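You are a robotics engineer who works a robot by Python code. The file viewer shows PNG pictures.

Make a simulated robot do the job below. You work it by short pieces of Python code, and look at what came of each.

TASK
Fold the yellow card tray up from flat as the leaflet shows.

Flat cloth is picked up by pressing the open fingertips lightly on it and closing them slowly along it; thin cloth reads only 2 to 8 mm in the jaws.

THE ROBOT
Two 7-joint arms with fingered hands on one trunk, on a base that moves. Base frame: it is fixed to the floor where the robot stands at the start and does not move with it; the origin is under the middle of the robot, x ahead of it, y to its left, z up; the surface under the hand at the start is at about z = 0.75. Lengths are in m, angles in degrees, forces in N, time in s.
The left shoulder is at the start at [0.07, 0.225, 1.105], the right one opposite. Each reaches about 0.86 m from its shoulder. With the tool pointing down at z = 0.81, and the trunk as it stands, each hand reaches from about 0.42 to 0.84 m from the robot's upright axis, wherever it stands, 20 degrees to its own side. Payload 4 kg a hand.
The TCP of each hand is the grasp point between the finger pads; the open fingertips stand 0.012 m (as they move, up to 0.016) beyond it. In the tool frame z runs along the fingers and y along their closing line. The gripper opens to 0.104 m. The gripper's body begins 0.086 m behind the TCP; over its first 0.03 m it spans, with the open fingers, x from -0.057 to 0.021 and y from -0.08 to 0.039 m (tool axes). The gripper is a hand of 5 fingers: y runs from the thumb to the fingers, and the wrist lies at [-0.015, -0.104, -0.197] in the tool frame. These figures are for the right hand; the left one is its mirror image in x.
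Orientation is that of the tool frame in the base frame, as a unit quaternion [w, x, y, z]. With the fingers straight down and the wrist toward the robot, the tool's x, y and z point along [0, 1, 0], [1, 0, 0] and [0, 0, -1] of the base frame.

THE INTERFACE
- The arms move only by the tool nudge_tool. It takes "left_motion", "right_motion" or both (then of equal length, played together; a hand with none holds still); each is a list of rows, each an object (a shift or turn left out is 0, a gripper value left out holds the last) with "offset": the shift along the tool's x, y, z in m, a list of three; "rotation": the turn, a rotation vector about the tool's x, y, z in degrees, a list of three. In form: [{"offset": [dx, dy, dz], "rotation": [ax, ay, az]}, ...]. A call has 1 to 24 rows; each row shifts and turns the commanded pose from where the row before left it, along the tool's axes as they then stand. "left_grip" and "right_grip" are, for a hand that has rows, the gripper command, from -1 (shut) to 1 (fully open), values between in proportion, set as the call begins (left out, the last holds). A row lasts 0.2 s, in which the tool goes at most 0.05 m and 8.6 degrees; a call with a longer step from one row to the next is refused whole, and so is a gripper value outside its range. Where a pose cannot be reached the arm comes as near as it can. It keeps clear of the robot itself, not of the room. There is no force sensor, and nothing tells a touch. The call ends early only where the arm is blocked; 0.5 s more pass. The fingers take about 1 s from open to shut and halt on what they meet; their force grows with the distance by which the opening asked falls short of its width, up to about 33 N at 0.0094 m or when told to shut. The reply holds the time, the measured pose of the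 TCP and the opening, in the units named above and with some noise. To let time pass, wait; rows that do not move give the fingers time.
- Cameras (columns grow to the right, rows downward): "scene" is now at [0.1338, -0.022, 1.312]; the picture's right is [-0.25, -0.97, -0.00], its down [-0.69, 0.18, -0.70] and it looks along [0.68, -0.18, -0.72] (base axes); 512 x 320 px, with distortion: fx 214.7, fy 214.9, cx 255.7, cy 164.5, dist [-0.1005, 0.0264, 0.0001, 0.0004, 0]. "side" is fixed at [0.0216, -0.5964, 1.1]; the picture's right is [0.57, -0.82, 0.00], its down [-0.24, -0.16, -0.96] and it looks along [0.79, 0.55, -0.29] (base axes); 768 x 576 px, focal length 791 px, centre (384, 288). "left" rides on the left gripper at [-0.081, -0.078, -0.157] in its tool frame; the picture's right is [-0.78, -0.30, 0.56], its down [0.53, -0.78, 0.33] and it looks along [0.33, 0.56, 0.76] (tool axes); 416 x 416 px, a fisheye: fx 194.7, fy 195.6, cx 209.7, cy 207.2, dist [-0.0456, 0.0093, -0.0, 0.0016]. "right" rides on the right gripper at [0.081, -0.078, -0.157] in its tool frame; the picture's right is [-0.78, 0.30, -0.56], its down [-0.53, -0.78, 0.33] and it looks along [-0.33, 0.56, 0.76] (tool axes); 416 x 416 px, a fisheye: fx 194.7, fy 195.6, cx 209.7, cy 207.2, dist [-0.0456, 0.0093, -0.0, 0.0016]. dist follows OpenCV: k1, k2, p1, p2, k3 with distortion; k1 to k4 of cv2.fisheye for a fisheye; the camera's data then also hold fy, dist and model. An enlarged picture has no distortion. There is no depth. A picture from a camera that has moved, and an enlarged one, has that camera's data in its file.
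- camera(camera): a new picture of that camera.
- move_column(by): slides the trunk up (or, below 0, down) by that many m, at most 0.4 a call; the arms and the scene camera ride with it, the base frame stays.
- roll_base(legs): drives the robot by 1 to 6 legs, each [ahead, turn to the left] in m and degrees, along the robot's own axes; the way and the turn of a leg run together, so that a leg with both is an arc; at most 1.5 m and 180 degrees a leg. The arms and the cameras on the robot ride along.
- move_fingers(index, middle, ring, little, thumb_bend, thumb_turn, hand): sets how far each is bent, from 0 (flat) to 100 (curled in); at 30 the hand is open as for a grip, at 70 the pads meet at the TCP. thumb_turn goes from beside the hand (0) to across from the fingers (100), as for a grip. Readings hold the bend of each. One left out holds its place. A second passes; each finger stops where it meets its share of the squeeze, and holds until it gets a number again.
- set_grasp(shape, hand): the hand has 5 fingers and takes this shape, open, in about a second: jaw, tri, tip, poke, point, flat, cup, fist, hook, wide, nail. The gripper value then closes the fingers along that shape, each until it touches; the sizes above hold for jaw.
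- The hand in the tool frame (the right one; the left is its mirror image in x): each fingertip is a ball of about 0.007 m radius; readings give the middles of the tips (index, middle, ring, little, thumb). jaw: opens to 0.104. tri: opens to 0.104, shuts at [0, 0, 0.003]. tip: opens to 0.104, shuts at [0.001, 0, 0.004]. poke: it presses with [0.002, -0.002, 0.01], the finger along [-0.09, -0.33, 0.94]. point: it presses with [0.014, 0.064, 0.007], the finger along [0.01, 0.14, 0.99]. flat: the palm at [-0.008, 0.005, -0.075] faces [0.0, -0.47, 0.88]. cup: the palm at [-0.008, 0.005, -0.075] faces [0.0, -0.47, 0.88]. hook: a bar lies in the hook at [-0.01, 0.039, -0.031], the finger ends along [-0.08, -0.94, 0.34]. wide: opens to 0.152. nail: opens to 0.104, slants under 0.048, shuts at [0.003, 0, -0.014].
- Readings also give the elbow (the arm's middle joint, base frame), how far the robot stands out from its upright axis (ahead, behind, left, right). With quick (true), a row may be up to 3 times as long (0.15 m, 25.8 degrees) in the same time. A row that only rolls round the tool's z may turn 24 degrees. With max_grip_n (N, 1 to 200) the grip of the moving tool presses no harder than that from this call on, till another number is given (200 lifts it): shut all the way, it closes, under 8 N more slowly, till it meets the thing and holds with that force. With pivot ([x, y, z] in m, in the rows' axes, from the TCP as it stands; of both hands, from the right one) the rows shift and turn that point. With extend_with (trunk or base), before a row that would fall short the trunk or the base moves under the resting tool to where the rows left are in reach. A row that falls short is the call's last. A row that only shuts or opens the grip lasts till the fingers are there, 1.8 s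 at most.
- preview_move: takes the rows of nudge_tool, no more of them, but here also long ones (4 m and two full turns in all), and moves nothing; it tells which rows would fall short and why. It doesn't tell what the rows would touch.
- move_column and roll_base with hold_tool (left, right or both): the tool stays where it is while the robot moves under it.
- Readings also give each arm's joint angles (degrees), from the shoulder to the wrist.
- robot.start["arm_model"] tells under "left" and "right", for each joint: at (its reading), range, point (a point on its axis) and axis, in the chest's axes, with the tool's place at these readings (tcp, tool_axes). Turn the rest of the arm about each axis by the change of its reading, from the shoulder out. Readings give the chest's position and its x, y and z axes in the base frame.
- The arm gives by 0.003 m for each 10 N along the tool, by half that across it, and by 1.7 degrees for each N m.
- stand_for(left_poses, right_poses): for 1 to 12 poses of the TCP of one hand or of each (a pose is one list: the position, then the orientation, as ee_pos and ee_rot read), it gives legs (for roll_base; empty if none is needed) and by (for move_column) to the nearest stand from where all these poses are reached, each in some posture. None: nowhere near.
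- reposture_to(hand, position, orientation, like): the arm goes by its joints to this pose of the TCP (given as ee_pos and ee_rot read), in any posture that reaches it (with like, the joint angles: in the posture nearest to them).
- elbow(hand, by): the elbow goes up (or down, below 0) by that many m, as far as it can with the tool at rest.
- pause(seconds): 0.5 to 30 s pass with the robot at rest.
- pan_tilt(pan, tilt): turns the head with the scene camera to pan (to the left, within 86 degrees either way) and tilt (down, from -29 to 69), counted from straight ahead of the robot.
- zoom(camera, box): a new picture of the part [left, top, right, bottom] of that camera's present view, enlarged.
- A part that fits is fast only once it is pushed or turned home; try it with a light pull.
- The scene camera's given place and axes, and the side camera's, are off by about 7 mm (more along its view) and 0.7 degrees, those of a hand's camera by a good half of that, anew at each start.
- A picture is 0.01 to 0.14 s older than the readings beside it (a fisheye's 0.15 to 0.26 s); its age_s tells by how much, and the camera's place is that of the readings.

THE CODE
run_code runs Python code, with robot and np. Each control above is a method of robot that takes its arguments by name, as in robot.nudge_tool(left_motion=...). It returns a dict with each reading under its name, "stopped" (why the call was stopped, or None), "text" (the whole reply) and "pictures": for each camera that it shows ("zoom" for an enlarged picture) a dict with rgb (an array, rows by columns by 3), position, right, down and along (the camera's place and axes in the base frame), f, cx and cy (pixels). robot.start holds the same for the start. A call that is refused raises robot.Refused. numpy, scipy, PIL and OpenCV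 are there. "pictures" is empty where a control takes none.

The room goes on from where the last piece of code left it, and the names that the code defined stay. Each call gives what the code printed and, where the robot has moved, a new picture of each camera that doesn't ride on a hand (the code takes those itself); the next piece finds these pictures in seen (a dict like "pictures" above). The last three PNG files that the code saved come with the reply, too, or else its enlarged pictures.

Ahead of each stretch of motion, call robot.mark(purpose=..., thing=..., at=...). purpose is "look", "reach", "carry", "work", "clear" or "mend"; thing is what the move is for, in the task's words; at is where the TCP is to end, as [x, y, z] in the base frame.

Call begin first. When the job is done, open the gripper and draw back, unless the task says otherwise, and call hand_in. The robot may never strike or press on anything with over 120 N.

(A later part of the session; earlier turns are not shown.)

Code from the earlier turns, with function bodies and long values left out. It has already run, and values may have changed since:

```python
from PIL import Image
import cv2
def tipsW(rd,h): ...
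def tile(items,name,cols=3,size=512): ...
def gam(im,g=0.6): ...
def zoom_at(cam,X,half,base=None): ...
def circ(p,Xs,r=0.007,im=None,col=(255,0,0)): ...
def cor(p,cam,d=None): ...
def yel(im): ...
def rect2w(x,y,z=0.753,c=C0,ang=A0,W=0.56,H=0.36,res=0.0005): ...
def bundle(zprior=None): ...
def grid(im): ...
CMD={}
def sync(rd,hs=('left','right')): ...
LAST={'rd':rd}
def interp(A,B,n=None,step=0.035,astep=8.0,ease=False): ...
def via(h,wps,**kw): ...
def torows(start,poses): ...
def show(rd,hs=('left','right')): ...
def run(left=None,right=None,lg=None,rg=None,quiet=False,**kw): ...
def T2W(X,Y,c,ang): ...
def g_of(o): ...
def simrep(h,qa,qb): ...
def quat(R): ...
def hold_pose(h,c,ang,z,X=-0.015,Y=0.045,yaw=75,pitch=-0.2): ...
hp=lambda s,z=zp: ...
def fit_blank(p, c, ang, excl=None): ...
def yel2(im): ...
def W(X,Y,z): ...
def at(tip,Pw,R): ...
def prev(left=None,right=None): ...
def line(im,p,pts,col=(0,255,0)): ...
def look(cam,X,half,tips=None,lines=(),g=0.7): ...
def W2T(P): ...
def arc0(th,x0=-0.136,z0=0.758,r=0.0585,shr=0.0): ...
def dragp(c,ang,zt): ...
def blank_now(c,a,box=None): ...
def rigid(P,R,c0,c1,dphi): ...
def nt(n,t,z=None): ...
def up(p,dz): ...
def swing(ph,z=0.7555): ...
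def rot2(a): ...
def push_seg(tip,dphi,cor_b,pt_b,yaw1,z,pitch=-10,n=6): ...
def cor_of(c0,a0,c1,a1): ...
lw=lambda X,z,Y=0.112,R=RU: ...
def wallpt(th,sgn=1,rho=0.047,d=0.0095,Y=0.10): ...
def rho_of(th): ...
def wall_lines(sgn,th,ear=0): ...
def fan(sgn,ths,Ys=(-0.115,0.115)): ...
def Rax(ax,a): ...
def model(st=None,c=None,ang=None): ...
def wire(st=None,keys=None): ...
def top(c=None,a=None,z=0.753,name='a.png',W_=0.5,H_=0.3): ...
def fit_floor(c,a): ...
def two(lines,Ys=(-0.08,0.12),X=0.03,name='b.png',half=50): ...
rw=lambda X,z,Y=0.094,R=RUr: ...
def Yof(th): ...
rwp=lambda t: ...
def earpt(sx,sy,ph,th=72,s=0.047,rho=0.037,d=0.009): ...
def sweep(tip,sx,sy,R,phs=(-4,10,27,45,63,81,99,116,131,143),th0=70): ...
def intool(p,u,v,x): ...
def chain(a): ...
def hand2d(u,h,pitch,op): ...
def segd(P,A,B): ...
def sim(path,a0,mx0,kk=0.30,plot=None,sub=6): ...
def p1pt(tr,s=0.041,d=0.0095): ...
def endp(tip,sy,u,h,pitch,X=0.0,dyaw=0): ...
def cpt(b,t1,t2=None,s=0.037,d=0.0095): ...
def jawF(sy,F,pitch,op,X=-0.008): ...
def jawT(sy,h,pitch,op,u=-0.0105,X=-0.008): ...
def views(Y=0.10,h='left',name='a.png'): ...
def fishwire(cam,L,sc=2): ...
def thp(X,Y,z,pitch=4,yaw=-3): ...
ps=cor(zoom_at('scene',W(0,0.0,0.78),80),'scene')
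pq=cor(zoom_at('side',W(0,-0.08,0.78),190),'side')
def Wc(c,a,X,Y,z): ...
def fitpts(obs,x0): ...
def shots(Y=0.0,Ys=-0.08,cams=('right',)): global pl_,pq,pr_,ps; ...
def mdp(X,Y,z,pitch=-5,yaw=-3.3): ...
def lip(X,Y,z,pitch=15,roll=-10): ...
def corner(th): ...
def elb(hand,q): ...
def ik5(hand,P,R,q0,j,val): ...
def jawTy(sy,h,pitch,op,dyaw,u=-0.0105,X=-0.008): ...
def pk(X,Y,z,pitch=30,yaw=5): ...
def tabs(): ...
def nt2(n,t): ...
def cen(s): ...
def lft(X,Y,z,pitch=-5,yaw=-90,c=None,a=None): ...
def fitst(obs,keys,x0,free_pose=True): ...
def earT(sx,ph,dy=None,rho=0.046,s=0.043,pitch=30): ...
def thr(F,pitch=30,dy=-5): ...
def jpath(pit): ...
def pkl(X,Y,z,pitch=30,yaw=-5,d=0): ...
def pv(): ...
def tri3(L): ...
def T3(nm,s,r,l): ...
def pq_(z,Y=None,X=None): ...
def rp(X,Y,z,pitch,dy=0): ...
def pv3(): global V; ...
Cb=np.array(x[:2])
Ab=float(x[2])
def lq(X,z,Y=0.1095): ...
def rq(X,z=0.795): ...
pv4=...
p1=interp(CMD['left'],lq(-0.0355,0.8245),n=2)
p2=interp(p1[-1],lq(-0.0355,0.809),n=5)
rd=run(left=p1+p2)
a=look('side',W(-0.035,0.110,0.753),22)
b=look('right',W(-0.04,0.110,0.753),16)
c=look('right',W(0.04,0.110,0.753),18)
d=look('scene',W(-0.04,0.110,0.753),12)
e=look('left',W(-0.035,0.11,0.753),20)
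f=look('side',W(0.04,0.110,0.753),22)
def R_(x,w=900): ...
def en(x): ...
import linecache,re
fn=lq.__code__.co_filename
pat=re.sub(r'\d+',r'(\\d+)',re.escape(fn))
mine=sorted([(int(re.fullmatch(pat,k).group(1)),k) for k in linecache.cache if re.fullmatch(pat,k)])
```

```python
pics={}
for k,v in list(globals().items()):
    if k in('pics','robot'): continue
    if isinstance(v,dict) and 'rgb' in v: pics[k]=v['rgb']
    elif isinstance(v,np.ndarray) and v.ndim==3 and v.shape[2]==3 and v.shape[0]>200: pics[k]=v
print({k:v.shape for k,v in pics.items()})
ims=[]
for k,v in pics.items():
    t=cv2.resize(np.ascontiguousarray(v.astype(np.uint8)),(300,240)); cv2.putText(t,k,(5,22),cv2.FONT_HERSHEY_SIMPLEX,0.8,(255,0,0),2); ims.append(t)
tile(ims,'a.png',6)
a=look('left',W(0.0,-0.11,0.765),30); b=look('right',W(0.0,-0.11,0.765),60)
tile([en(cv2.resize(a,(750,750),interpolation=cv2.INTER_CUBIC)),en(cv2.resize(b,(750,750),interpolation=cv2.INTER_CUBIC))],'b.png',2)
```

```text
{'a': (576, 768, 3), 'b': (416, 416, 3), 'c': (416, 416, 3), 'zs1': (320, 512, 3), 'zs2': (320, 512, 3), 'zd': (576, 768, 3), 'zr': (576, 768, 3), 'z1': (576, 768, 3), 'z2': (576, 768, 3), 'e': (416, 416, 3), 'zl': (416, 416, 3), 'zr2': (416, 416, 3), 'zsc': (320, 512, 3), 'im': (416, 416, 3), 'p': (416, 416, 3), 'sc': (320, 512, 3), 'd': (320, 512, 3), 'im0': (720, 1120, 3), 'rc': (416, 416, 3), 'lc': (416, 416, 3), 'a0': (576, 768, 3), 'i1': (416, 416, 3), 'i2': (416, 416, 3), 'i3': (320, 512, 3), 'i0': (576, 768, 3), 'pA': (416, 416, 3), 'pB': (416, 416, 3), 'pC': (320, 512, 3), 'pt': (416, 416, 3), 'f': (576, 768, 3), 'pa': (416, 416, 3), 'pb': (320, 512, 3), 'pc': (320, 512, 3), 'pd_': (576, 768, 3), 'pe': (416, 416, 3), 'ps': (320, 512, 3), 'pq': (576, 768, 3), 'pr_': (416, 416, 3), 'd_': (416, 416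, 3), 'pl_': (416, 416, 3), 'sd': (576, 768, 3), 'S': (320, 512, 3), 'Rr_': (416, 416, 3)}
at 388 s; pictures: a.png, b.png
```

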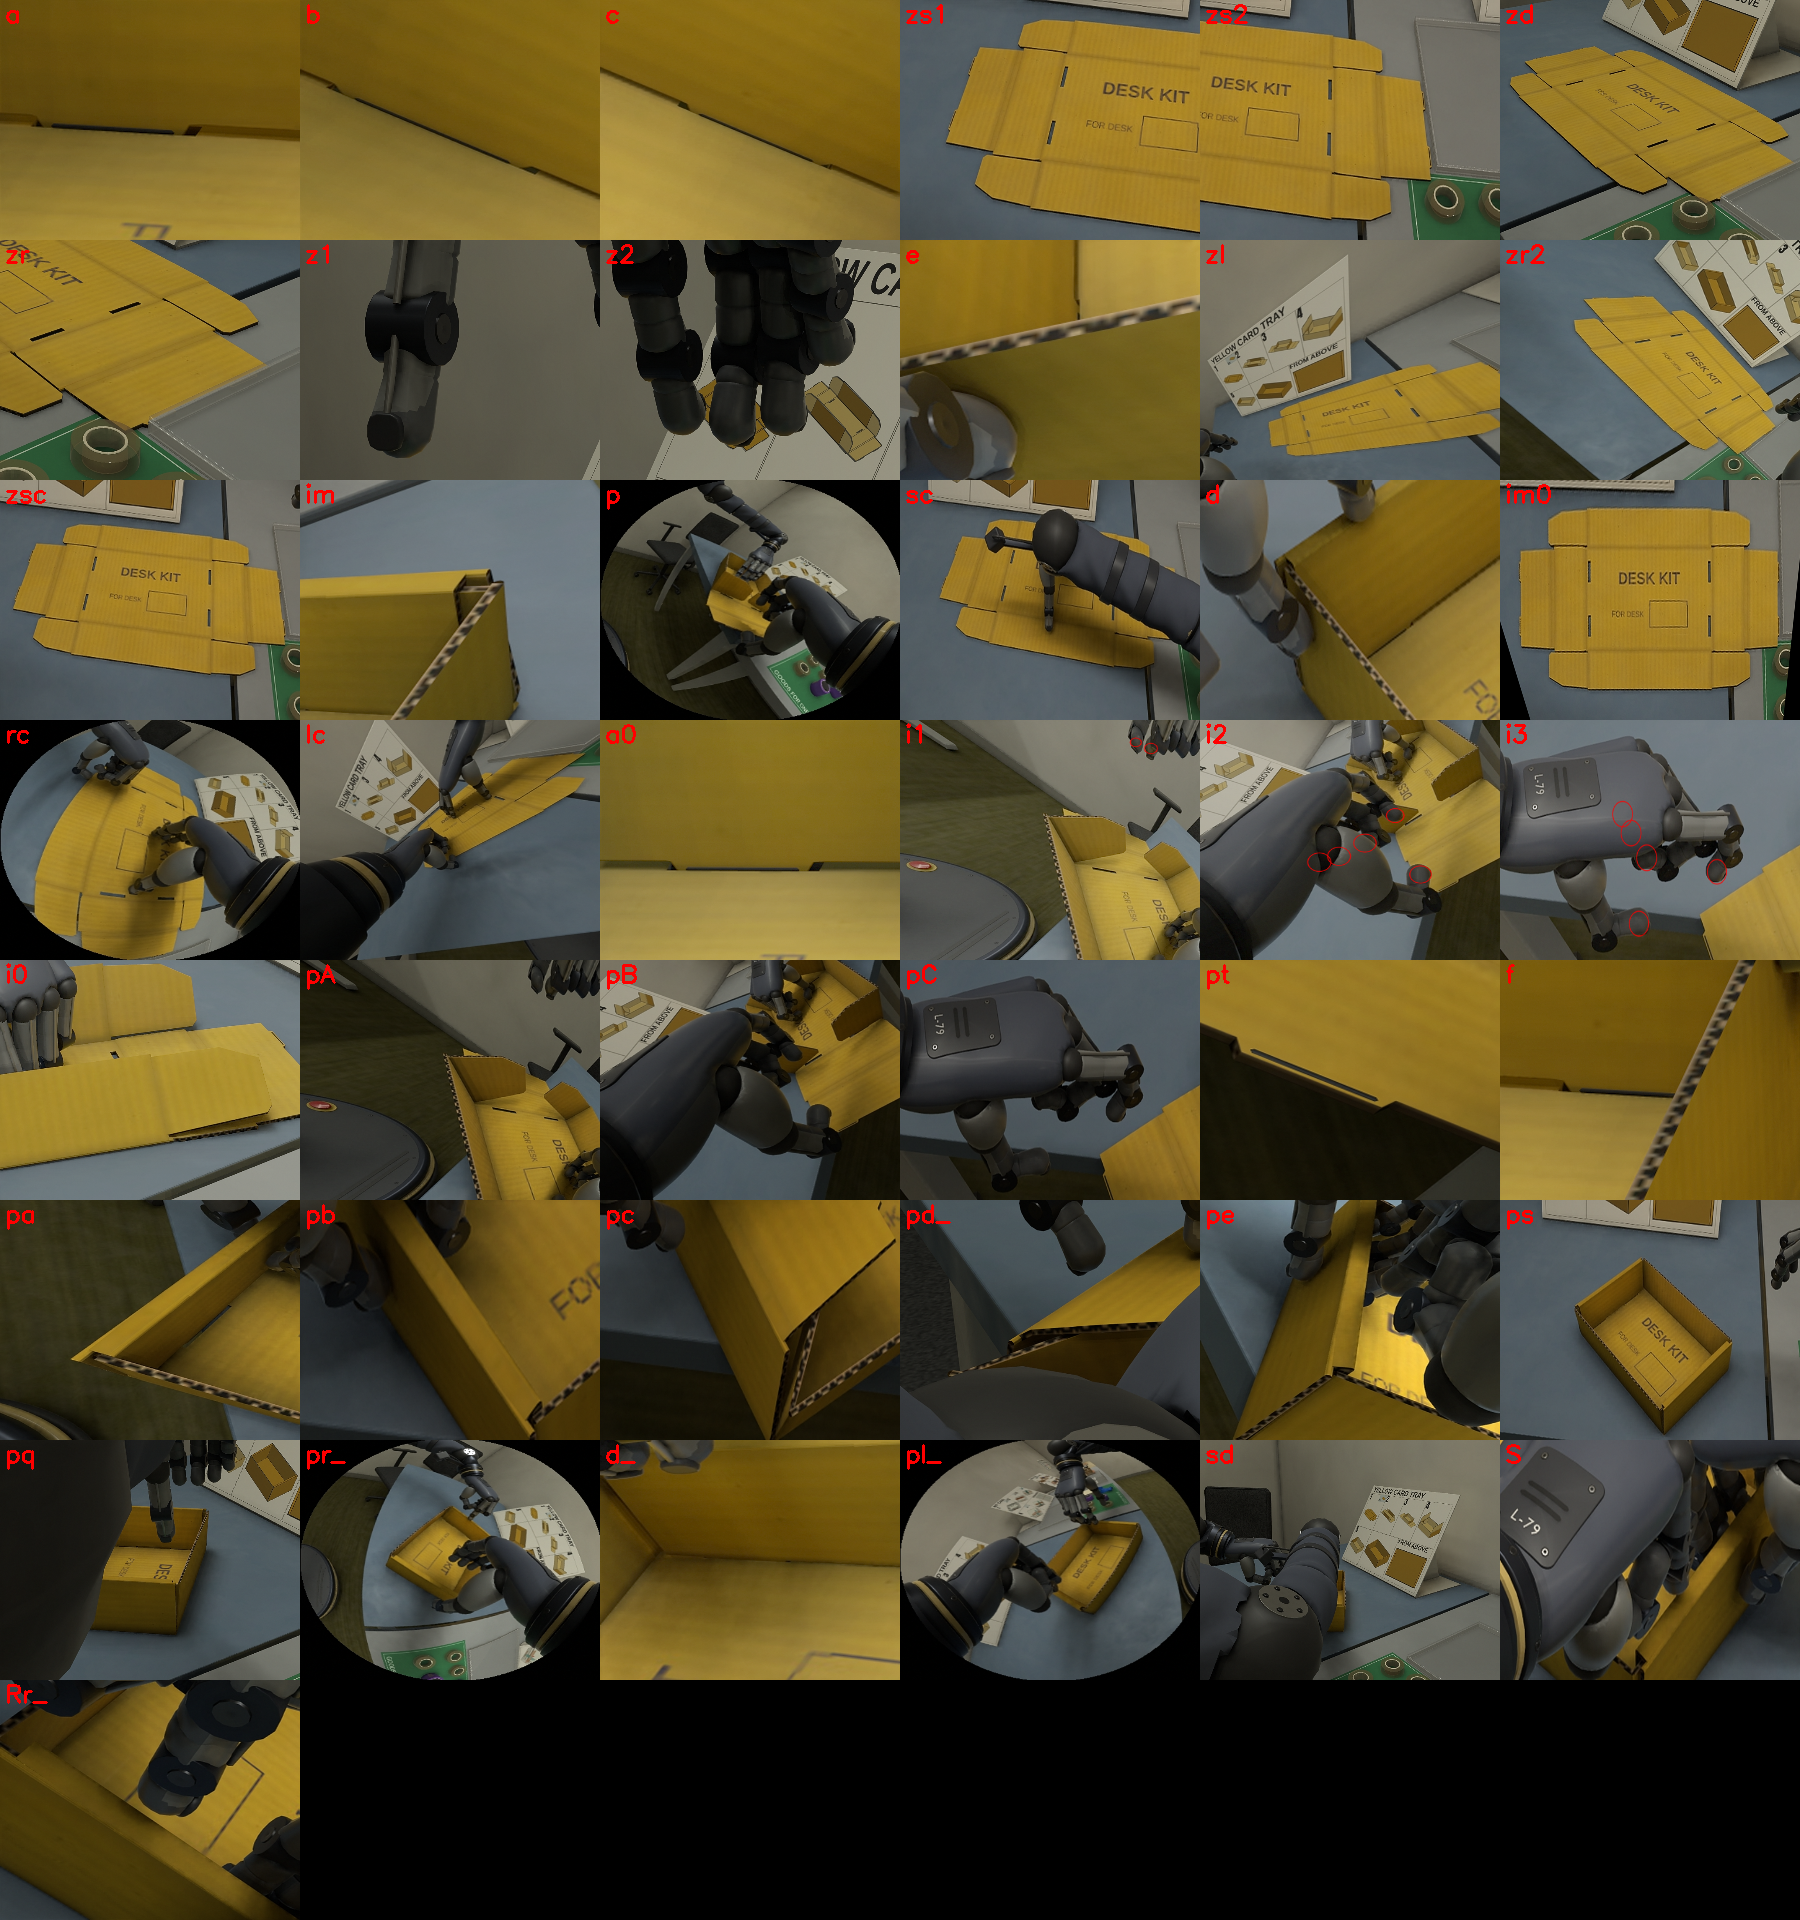

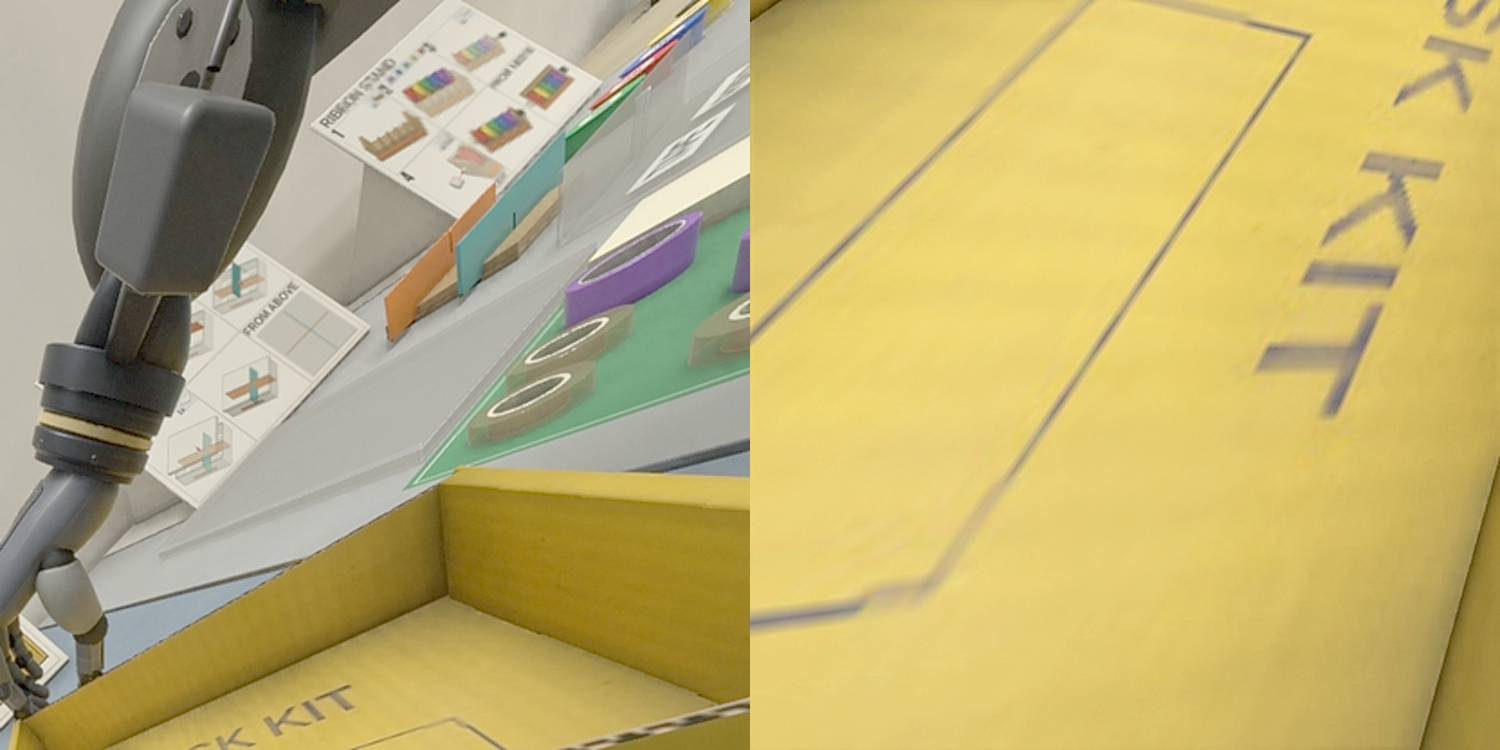

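```python
g_=lambda k: np.ascontiguousarray(pics[k].astype(np.uint8))
tile([en(cv2.resize(g_('pt'),(900,900),interpolation=cv2.INTER_CUBIC)),en(cv2.resize(g_('d_'),(900,900),interpolation=cv2.INTER_CUBIC))],'a.png',2)
Image.fromarray(en(cv2.resize(g_('zr')[100:300,40:420],None,fx=4,fy=4,interpolation=cv2.INTER_CUBIC))).save('b.png')
tile([en(cv2.resize(g_('i0')[160:290,220:380],(800,650),interpolation=cv2.INTER_CUBIC)),en(cv2.resize(g_('pA')[180:340,200:400],(800,650),interpolation=cv2.INTER_CUBIC))],'c.png',2)
```

```text
at 388 s; pictures: a.png, b.png, c.png
```

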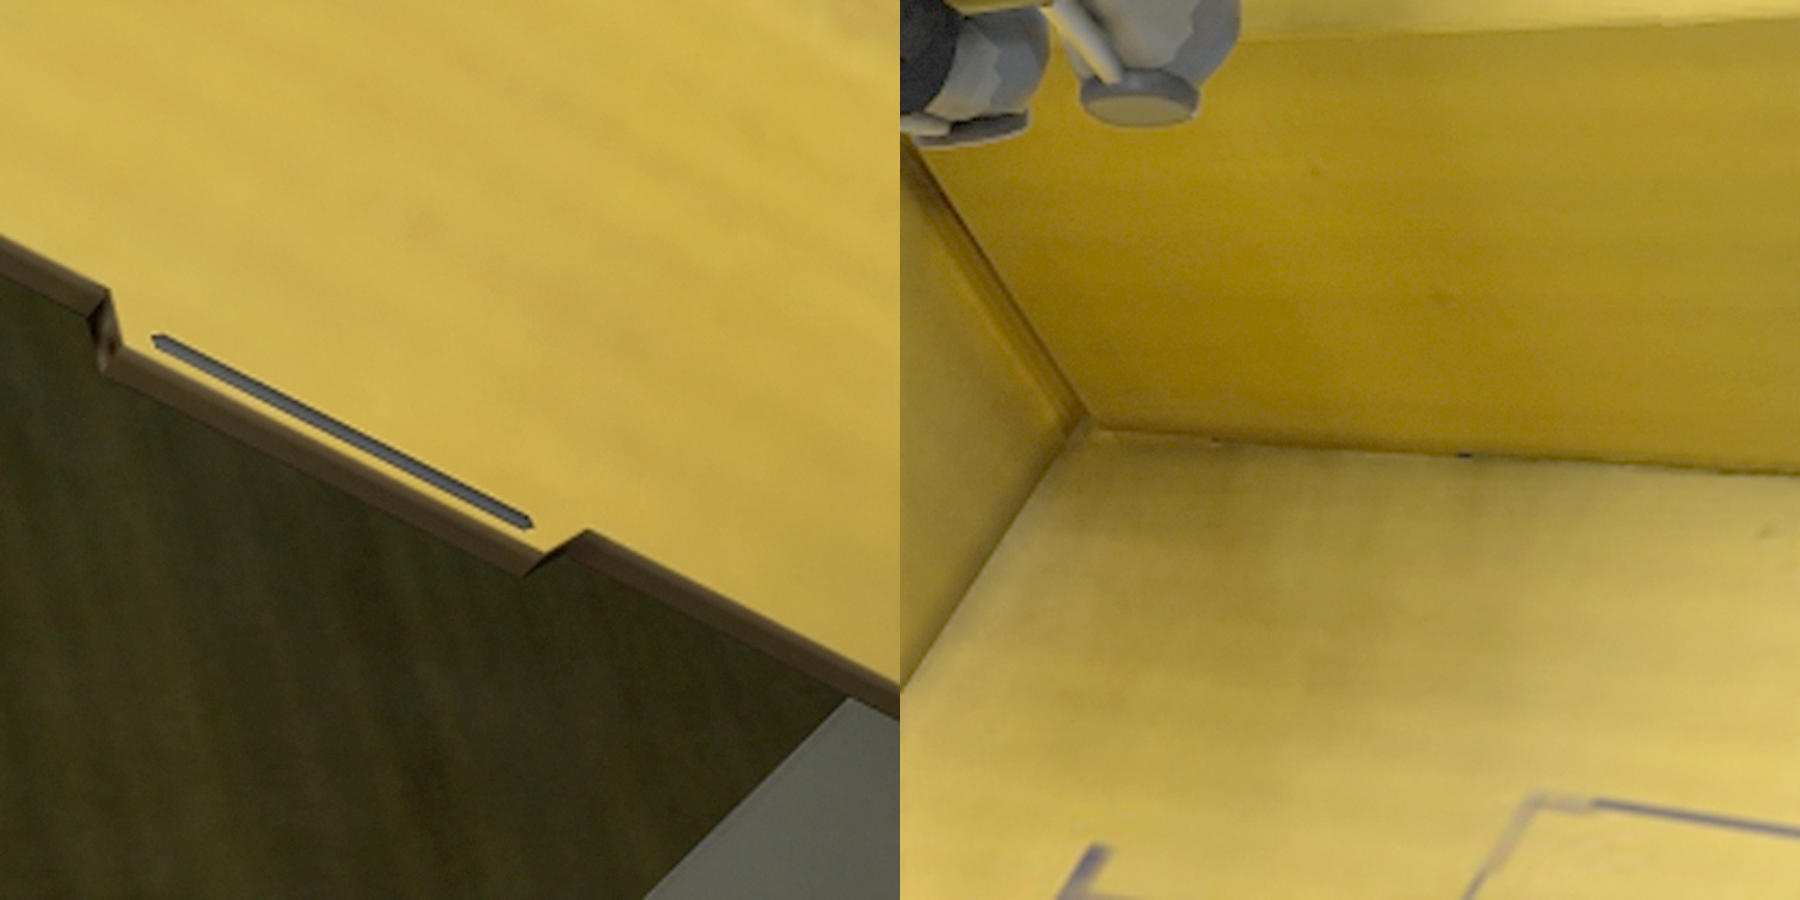

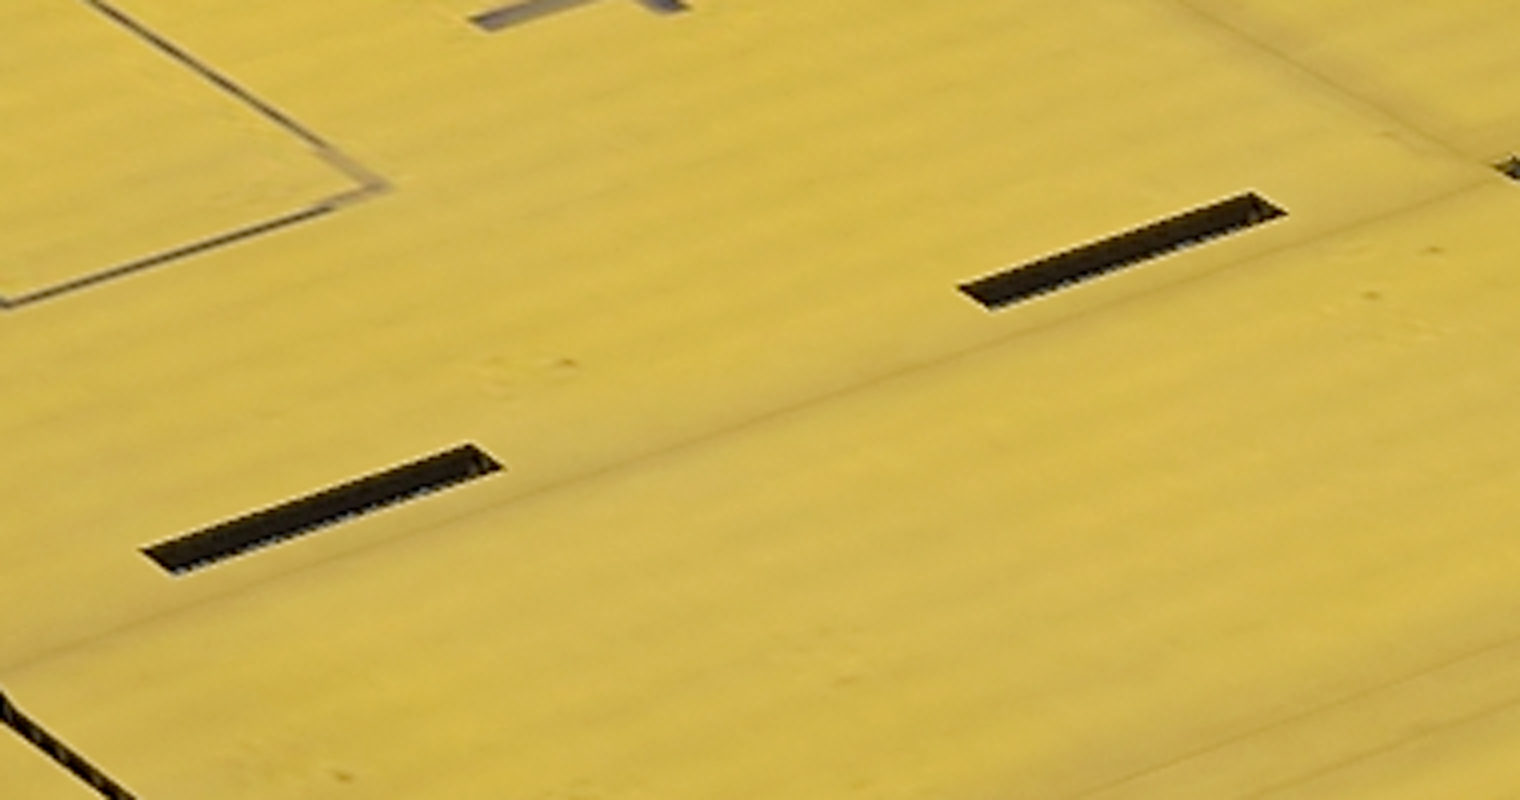

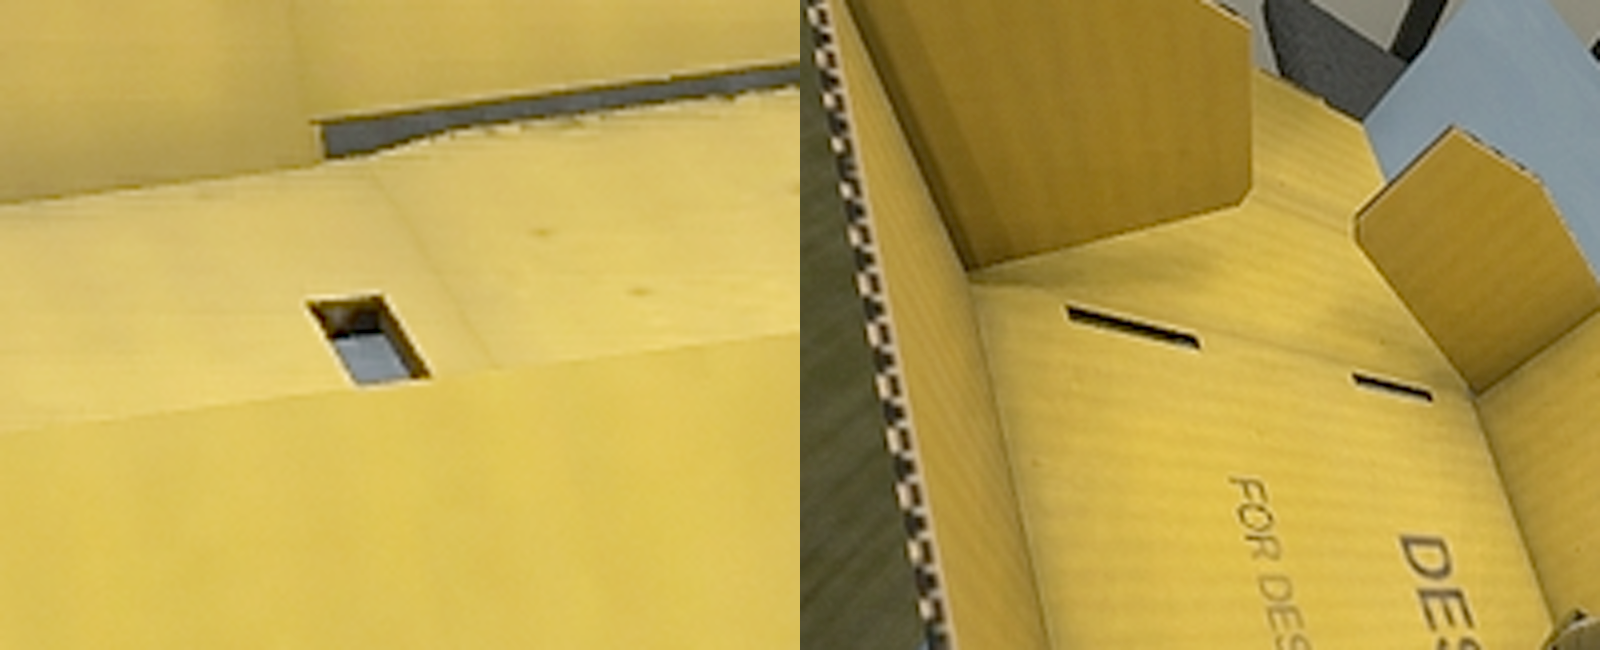

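```python
shots(0.0,0.0,cams=())
```

```text
at 388 s; pictures: a.png, b.png
```

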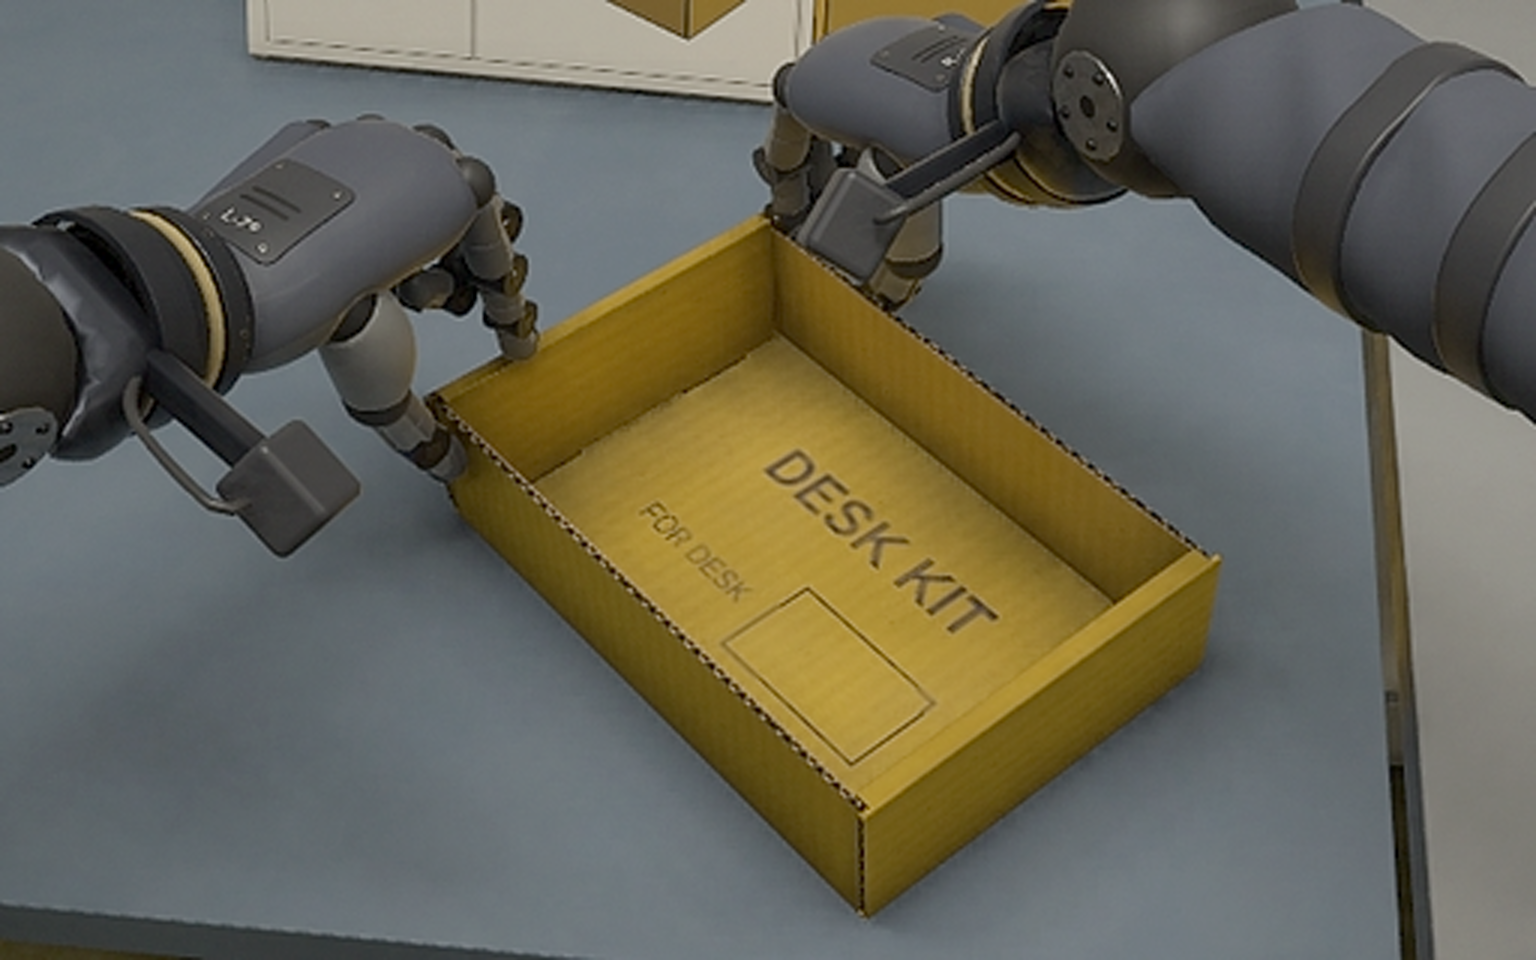

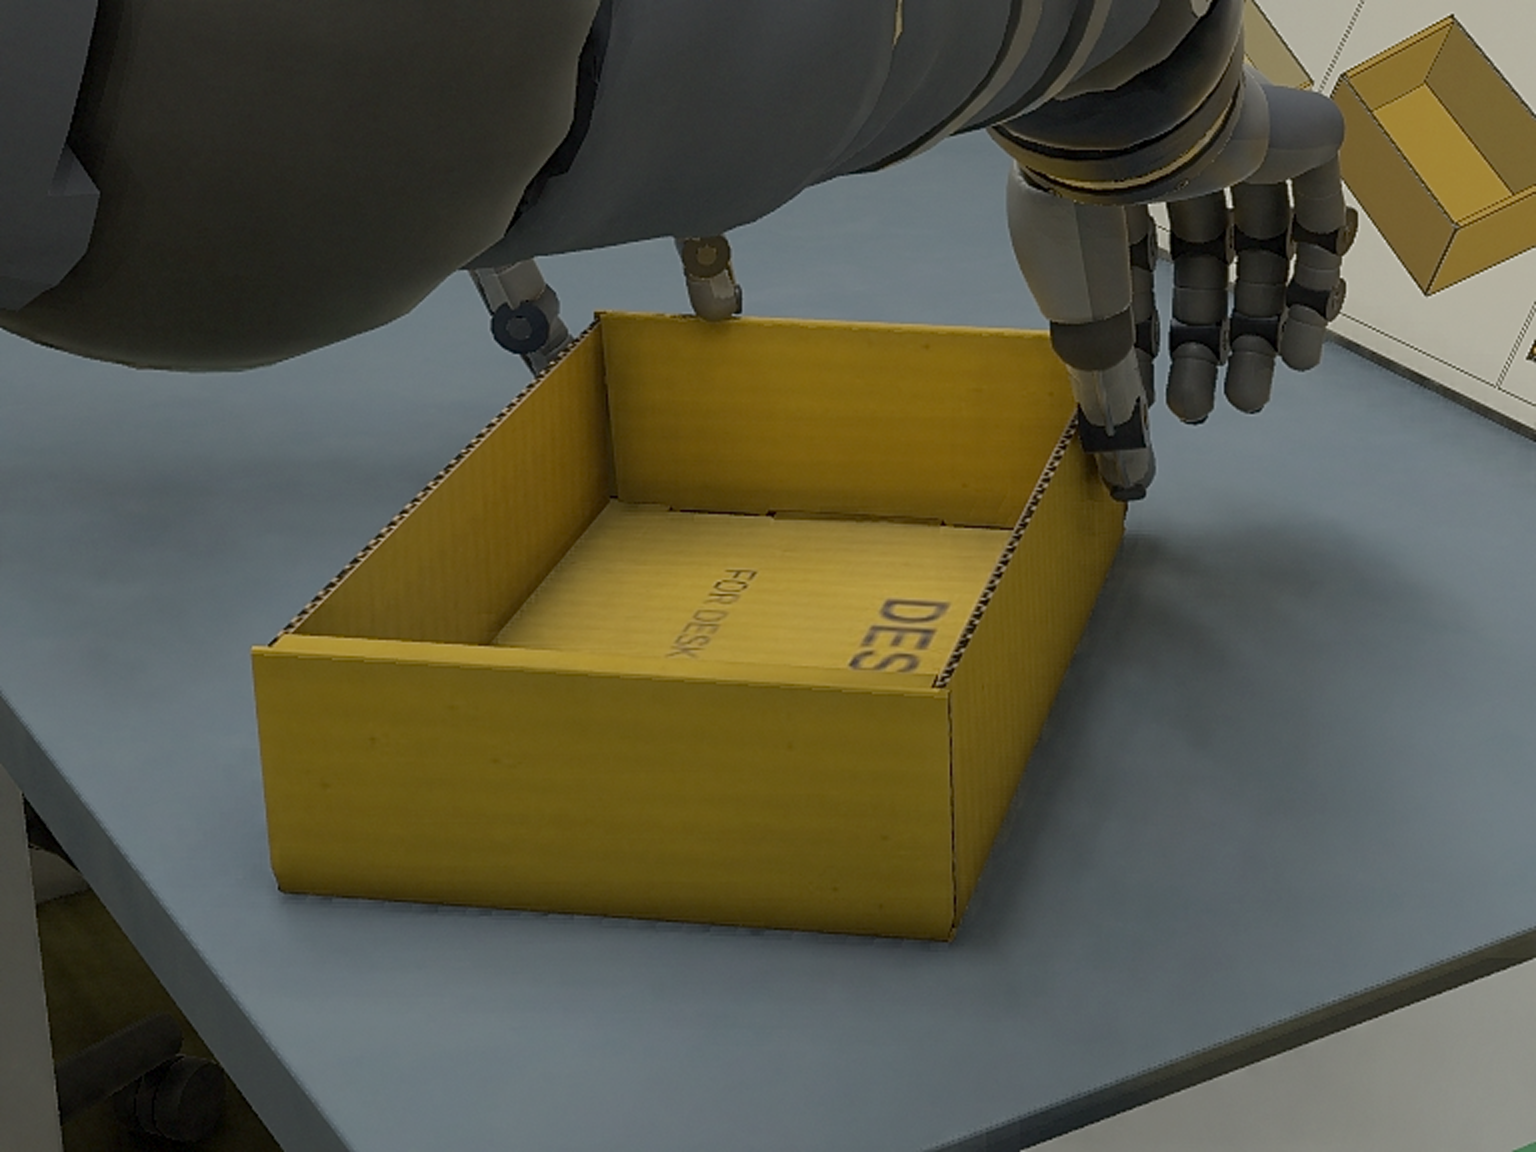

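```python
obs=[(ps,3,(866,917),('p',-0.0775,-0.119,0.751)),(ps,3,(1203,668),('p',0.0775,-0.119,0.751)),(pq,2,(950,940),('p',0.0775,-0.119,0.751)),(pq,2,(279,890),('p',-0.0775,-0.119,0.751)),
(pq,2,(595,312),('p',-0.0775,0.1175,0.8135)),(ps,3,(427,398),('p',-0.0775,0.1185,0.8135)),(ps,3,(770,206),('p',0.0775,0.1185,0.8135)),(ps,3,(863,806),('w',-1,-1)),(pq,2,(940,686),('w',1,-1))]
x=fitpts(obs,[Cb[0],Cb[1],Ab,90,90]); print(W2T(np.r_[x[:2],0.75]), x[2]-Ab)
Cb=np.array(x[:2]);Ab=float(x[2])
print('left tips',np.round(W2T(tipsW(LAST['rd'],'left'))[[0,4]],4))
Pr,Rr=CMD['right']; ex=W(1,0,0)-W(0,0,0); ey=W(0,1,0)-W(0,0,0)
v0=(Pr+ex*0.008+[0,0,0.006],Rr); v1=(Pr+ex*0.008+[0,0,0.034],Rr)
XR=0.026
v2=rp(0.070,0.100,0.846,15,-2); v3=rp(XR+0.006,0.112,0.842,15); v4=rp(XR,0.114,0.815,15); v5=rp(XR,0.114,0.790,15); v6=rp(XR,0.114,0.772,15)
Rp=[v0,v1,v2,v3,v4,v5,v6]
Pl,Rl=CMD['left']; Lp=[(Pl-ex*0.002+[0,0,0.004],Rl),(Pl-ex*0.003+[0,0,0.008],Rl)]
print(prev(left=Lp,right=Rp))
```

```text
[  0.5807  -0.087  -63.8212  92.0815  91.7162] res mm [ 0.5  1.8 -0.6  0.6  1.1  0.5  0.3  0.2  0.4 -1.9  0.3 -1.1 -0.8  1.4
 -0.3 -0.4 -0.   0.1]
[[ 0.0022 -0.0008  0.75  ]] -1.3108414700131874
left tips [[-0.0414  0.1099  0.8177]
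 [-0.0832  0.0995  0.7947]]
every row is in reach
True
at 388 s; pictures: scene, side
```

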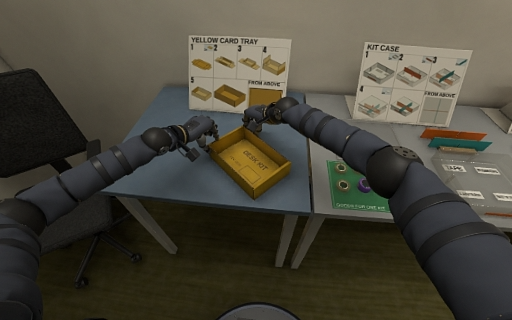

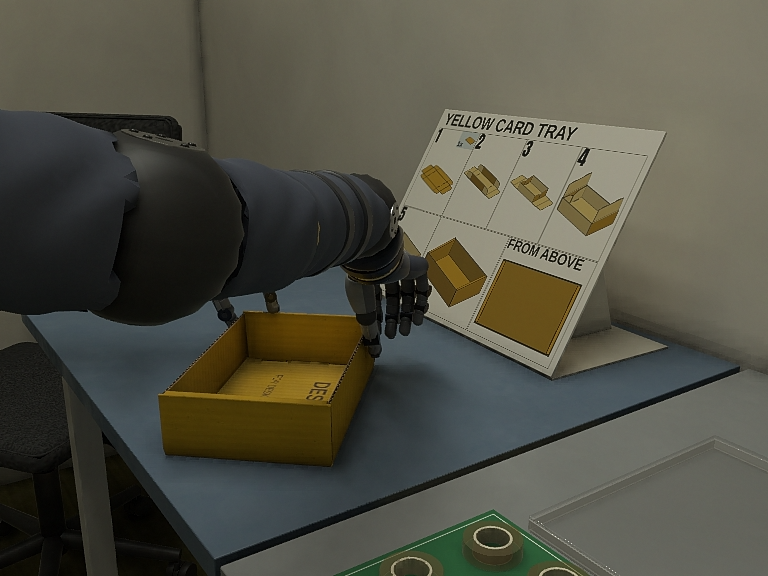

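```python
v6=rp(XR,0.114,0.774,15); Rp=[v0,v1,v2,v3,v4,v5,v6]
robot.mark(purpose='mend',thing='first inner wall of the yellow card tray, tabs not fully home',at=[float(v) for v in v6[0]])
rd=robot.move_fingers(thumb_bend=28,hand='left'); LAST['rd']=rd
Lp=[(Pl+[0,0,0.005],Rl),(Pl+[0,0,0.009],Rl)]
rd=run(left=Lp,right=Rp,rg=g_of(0.042))
print(np.round(W2T(tipsW(rd,'left'))[[0,4]],4)); print(np.round(W2T(tipsW(rd,'right')),4))
TB={}
def tabshot(name):
    b=look('right',W(-0.04,0.110,0.753),24); pb_=LAST['right']; a=look('side',W(-0.04,0.110,0.753),22); pa_=LAST['side']; d=look('scene',W(-0.02,0.11,0.785),26); e=look('left',W(-0.05,0.112,0.80),45)
    TB[name]=(b,a,pb_,pa_)
    tile([en(cv2.resize(b,(900,900),interpolation=cv2.INTER_CUBIC)),en(cv2.resize(a[:,96:672],(900,900),interpolation=cv2.INTER_CUBIC))],'a.png',2)
    tile([cv2.resize(d,(1024,640),interpolation=cv2.INTER_CUBIC),cv2.resize(e,(640,640),interpolation=cv2.INTER_CUBIC)],'b.png',2)
tabshot('free')
```

```text
left pos [0.6622 0.0019 0.8206] err mm [1.7 1.7 0.7] rot err [-0.   0.3  0.3] open 0.0415 bend [70.0, 93.0, 95.0, 96.0, 36.0, 98.0]
   q [48.9, 52.3, -61.1, 94.5, 46.9, -23.2, 21.3] tips [[-0.0018, 0.0035, 0.0042], [0.0085, -0.0034, -0.0469], [0.0252, -0.0069, -0.0547], [0.0378, -0.0077, -0.062], [-0.0015, -0.054, 0.003]]
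right pos [ 0.691  -0.0619  0.7764] err mm [-2.8 -1.5 -0.5] rot err [-0.4 -0.1 -0.3] open 0.0406 bend [54.0, 54.0, 54.0, 54.0, 54.0, 100.0]
   q [71.6, -8.1, -86.0, 35.0, 78.2, -27.0, -5.8] tips [[0.007, 0.0283, 0.0033], [-0.0113, 0.0278, 0.0039], [-0.0277, 0.028, 0.0011], [-0.0431, 0.0302, -0.0117], [0.0, -0.0273, 0.0025]]
t 391.6 stopped None
[[-0.0385  0.1119  0.8185]
 [-0.0883  0.0991  0.7928]]
[[0.0193 0.1383 0.7804]
 [0.0376 0.1378 0.7799]
 [0.0539 0.1372 0.7827]
 [0.0692 0.136  0.7958]
 [0.0261 0.0843 0.767 ]]
at 392 s; pictures: scene, side, a.png
```

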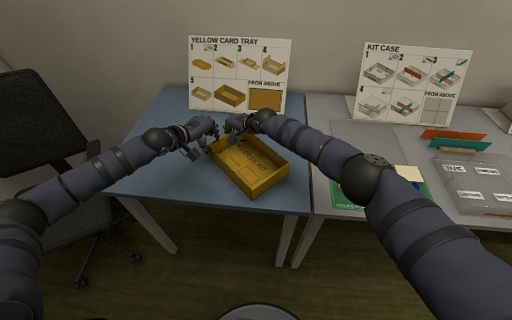

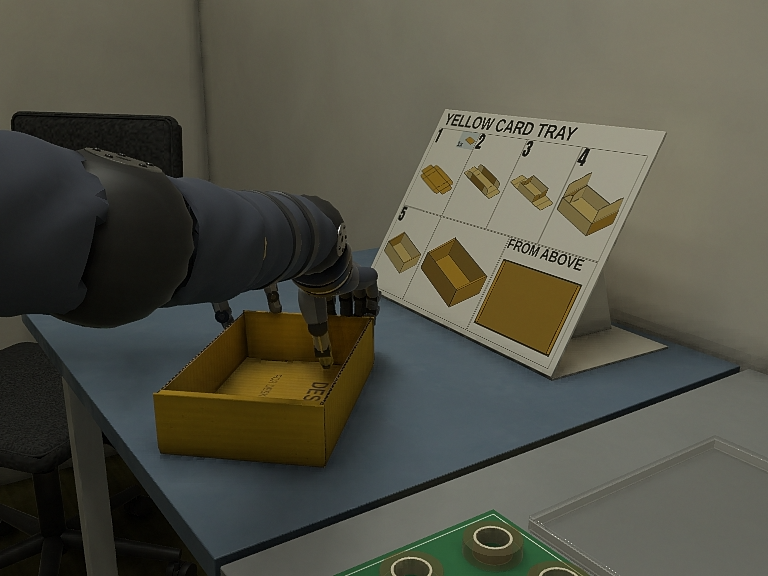

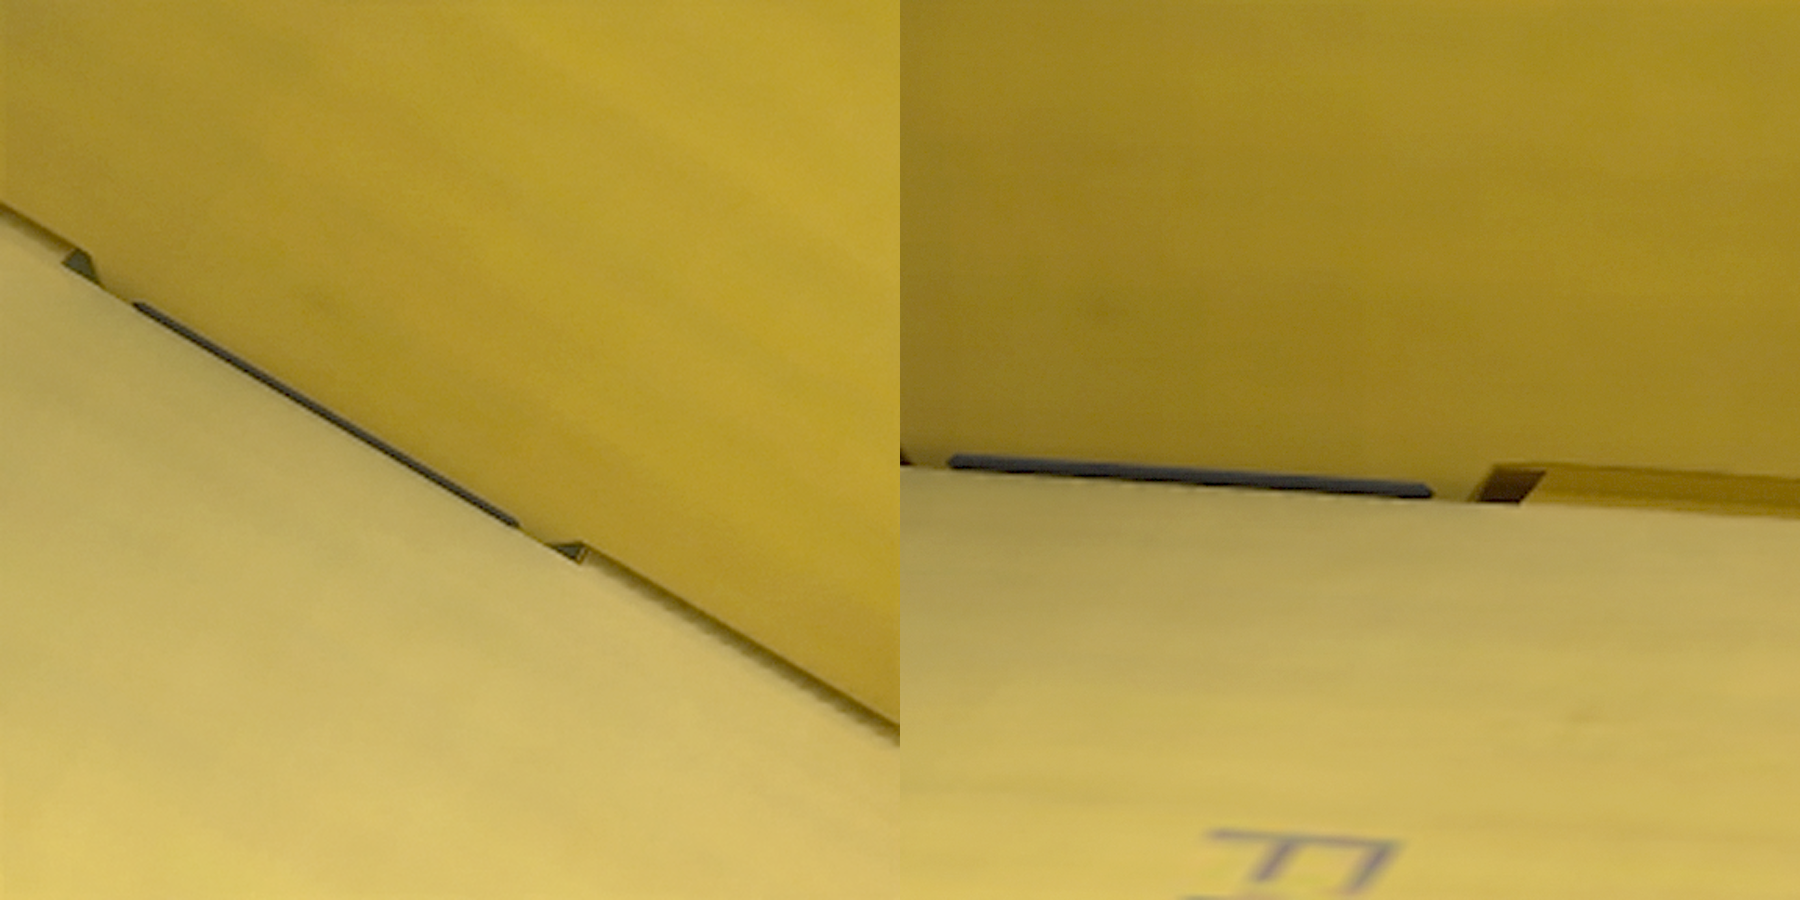

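View /tmp/b.png

```text
The path /tmp/b.png does not exist. Please provide a valid path.
```

```python
d=look('scene',W(-0.02,0.11,0.785),30); e=look('left',W(-0.05,0.112,0.80),45); f=look('side',W(0,0.112,0.785),96)
Image.fromarray(cv2.resize(d,(1280,800),interpolation=cv2.INTER_CUBIC)).save('d.png'); Image.fromarray(cv2.resize(e,(900,900),interpolation=cv2.INTER_CUBIC)).save('e.png'); Image.fromarray(cv2.resize(f,None,fx=1.7,fy=1.7,interpolation=cv2.INTER_CUBIC)).save('f.png')
```

```text
at 392 s; pictures: d.png, e.png, f.png
```

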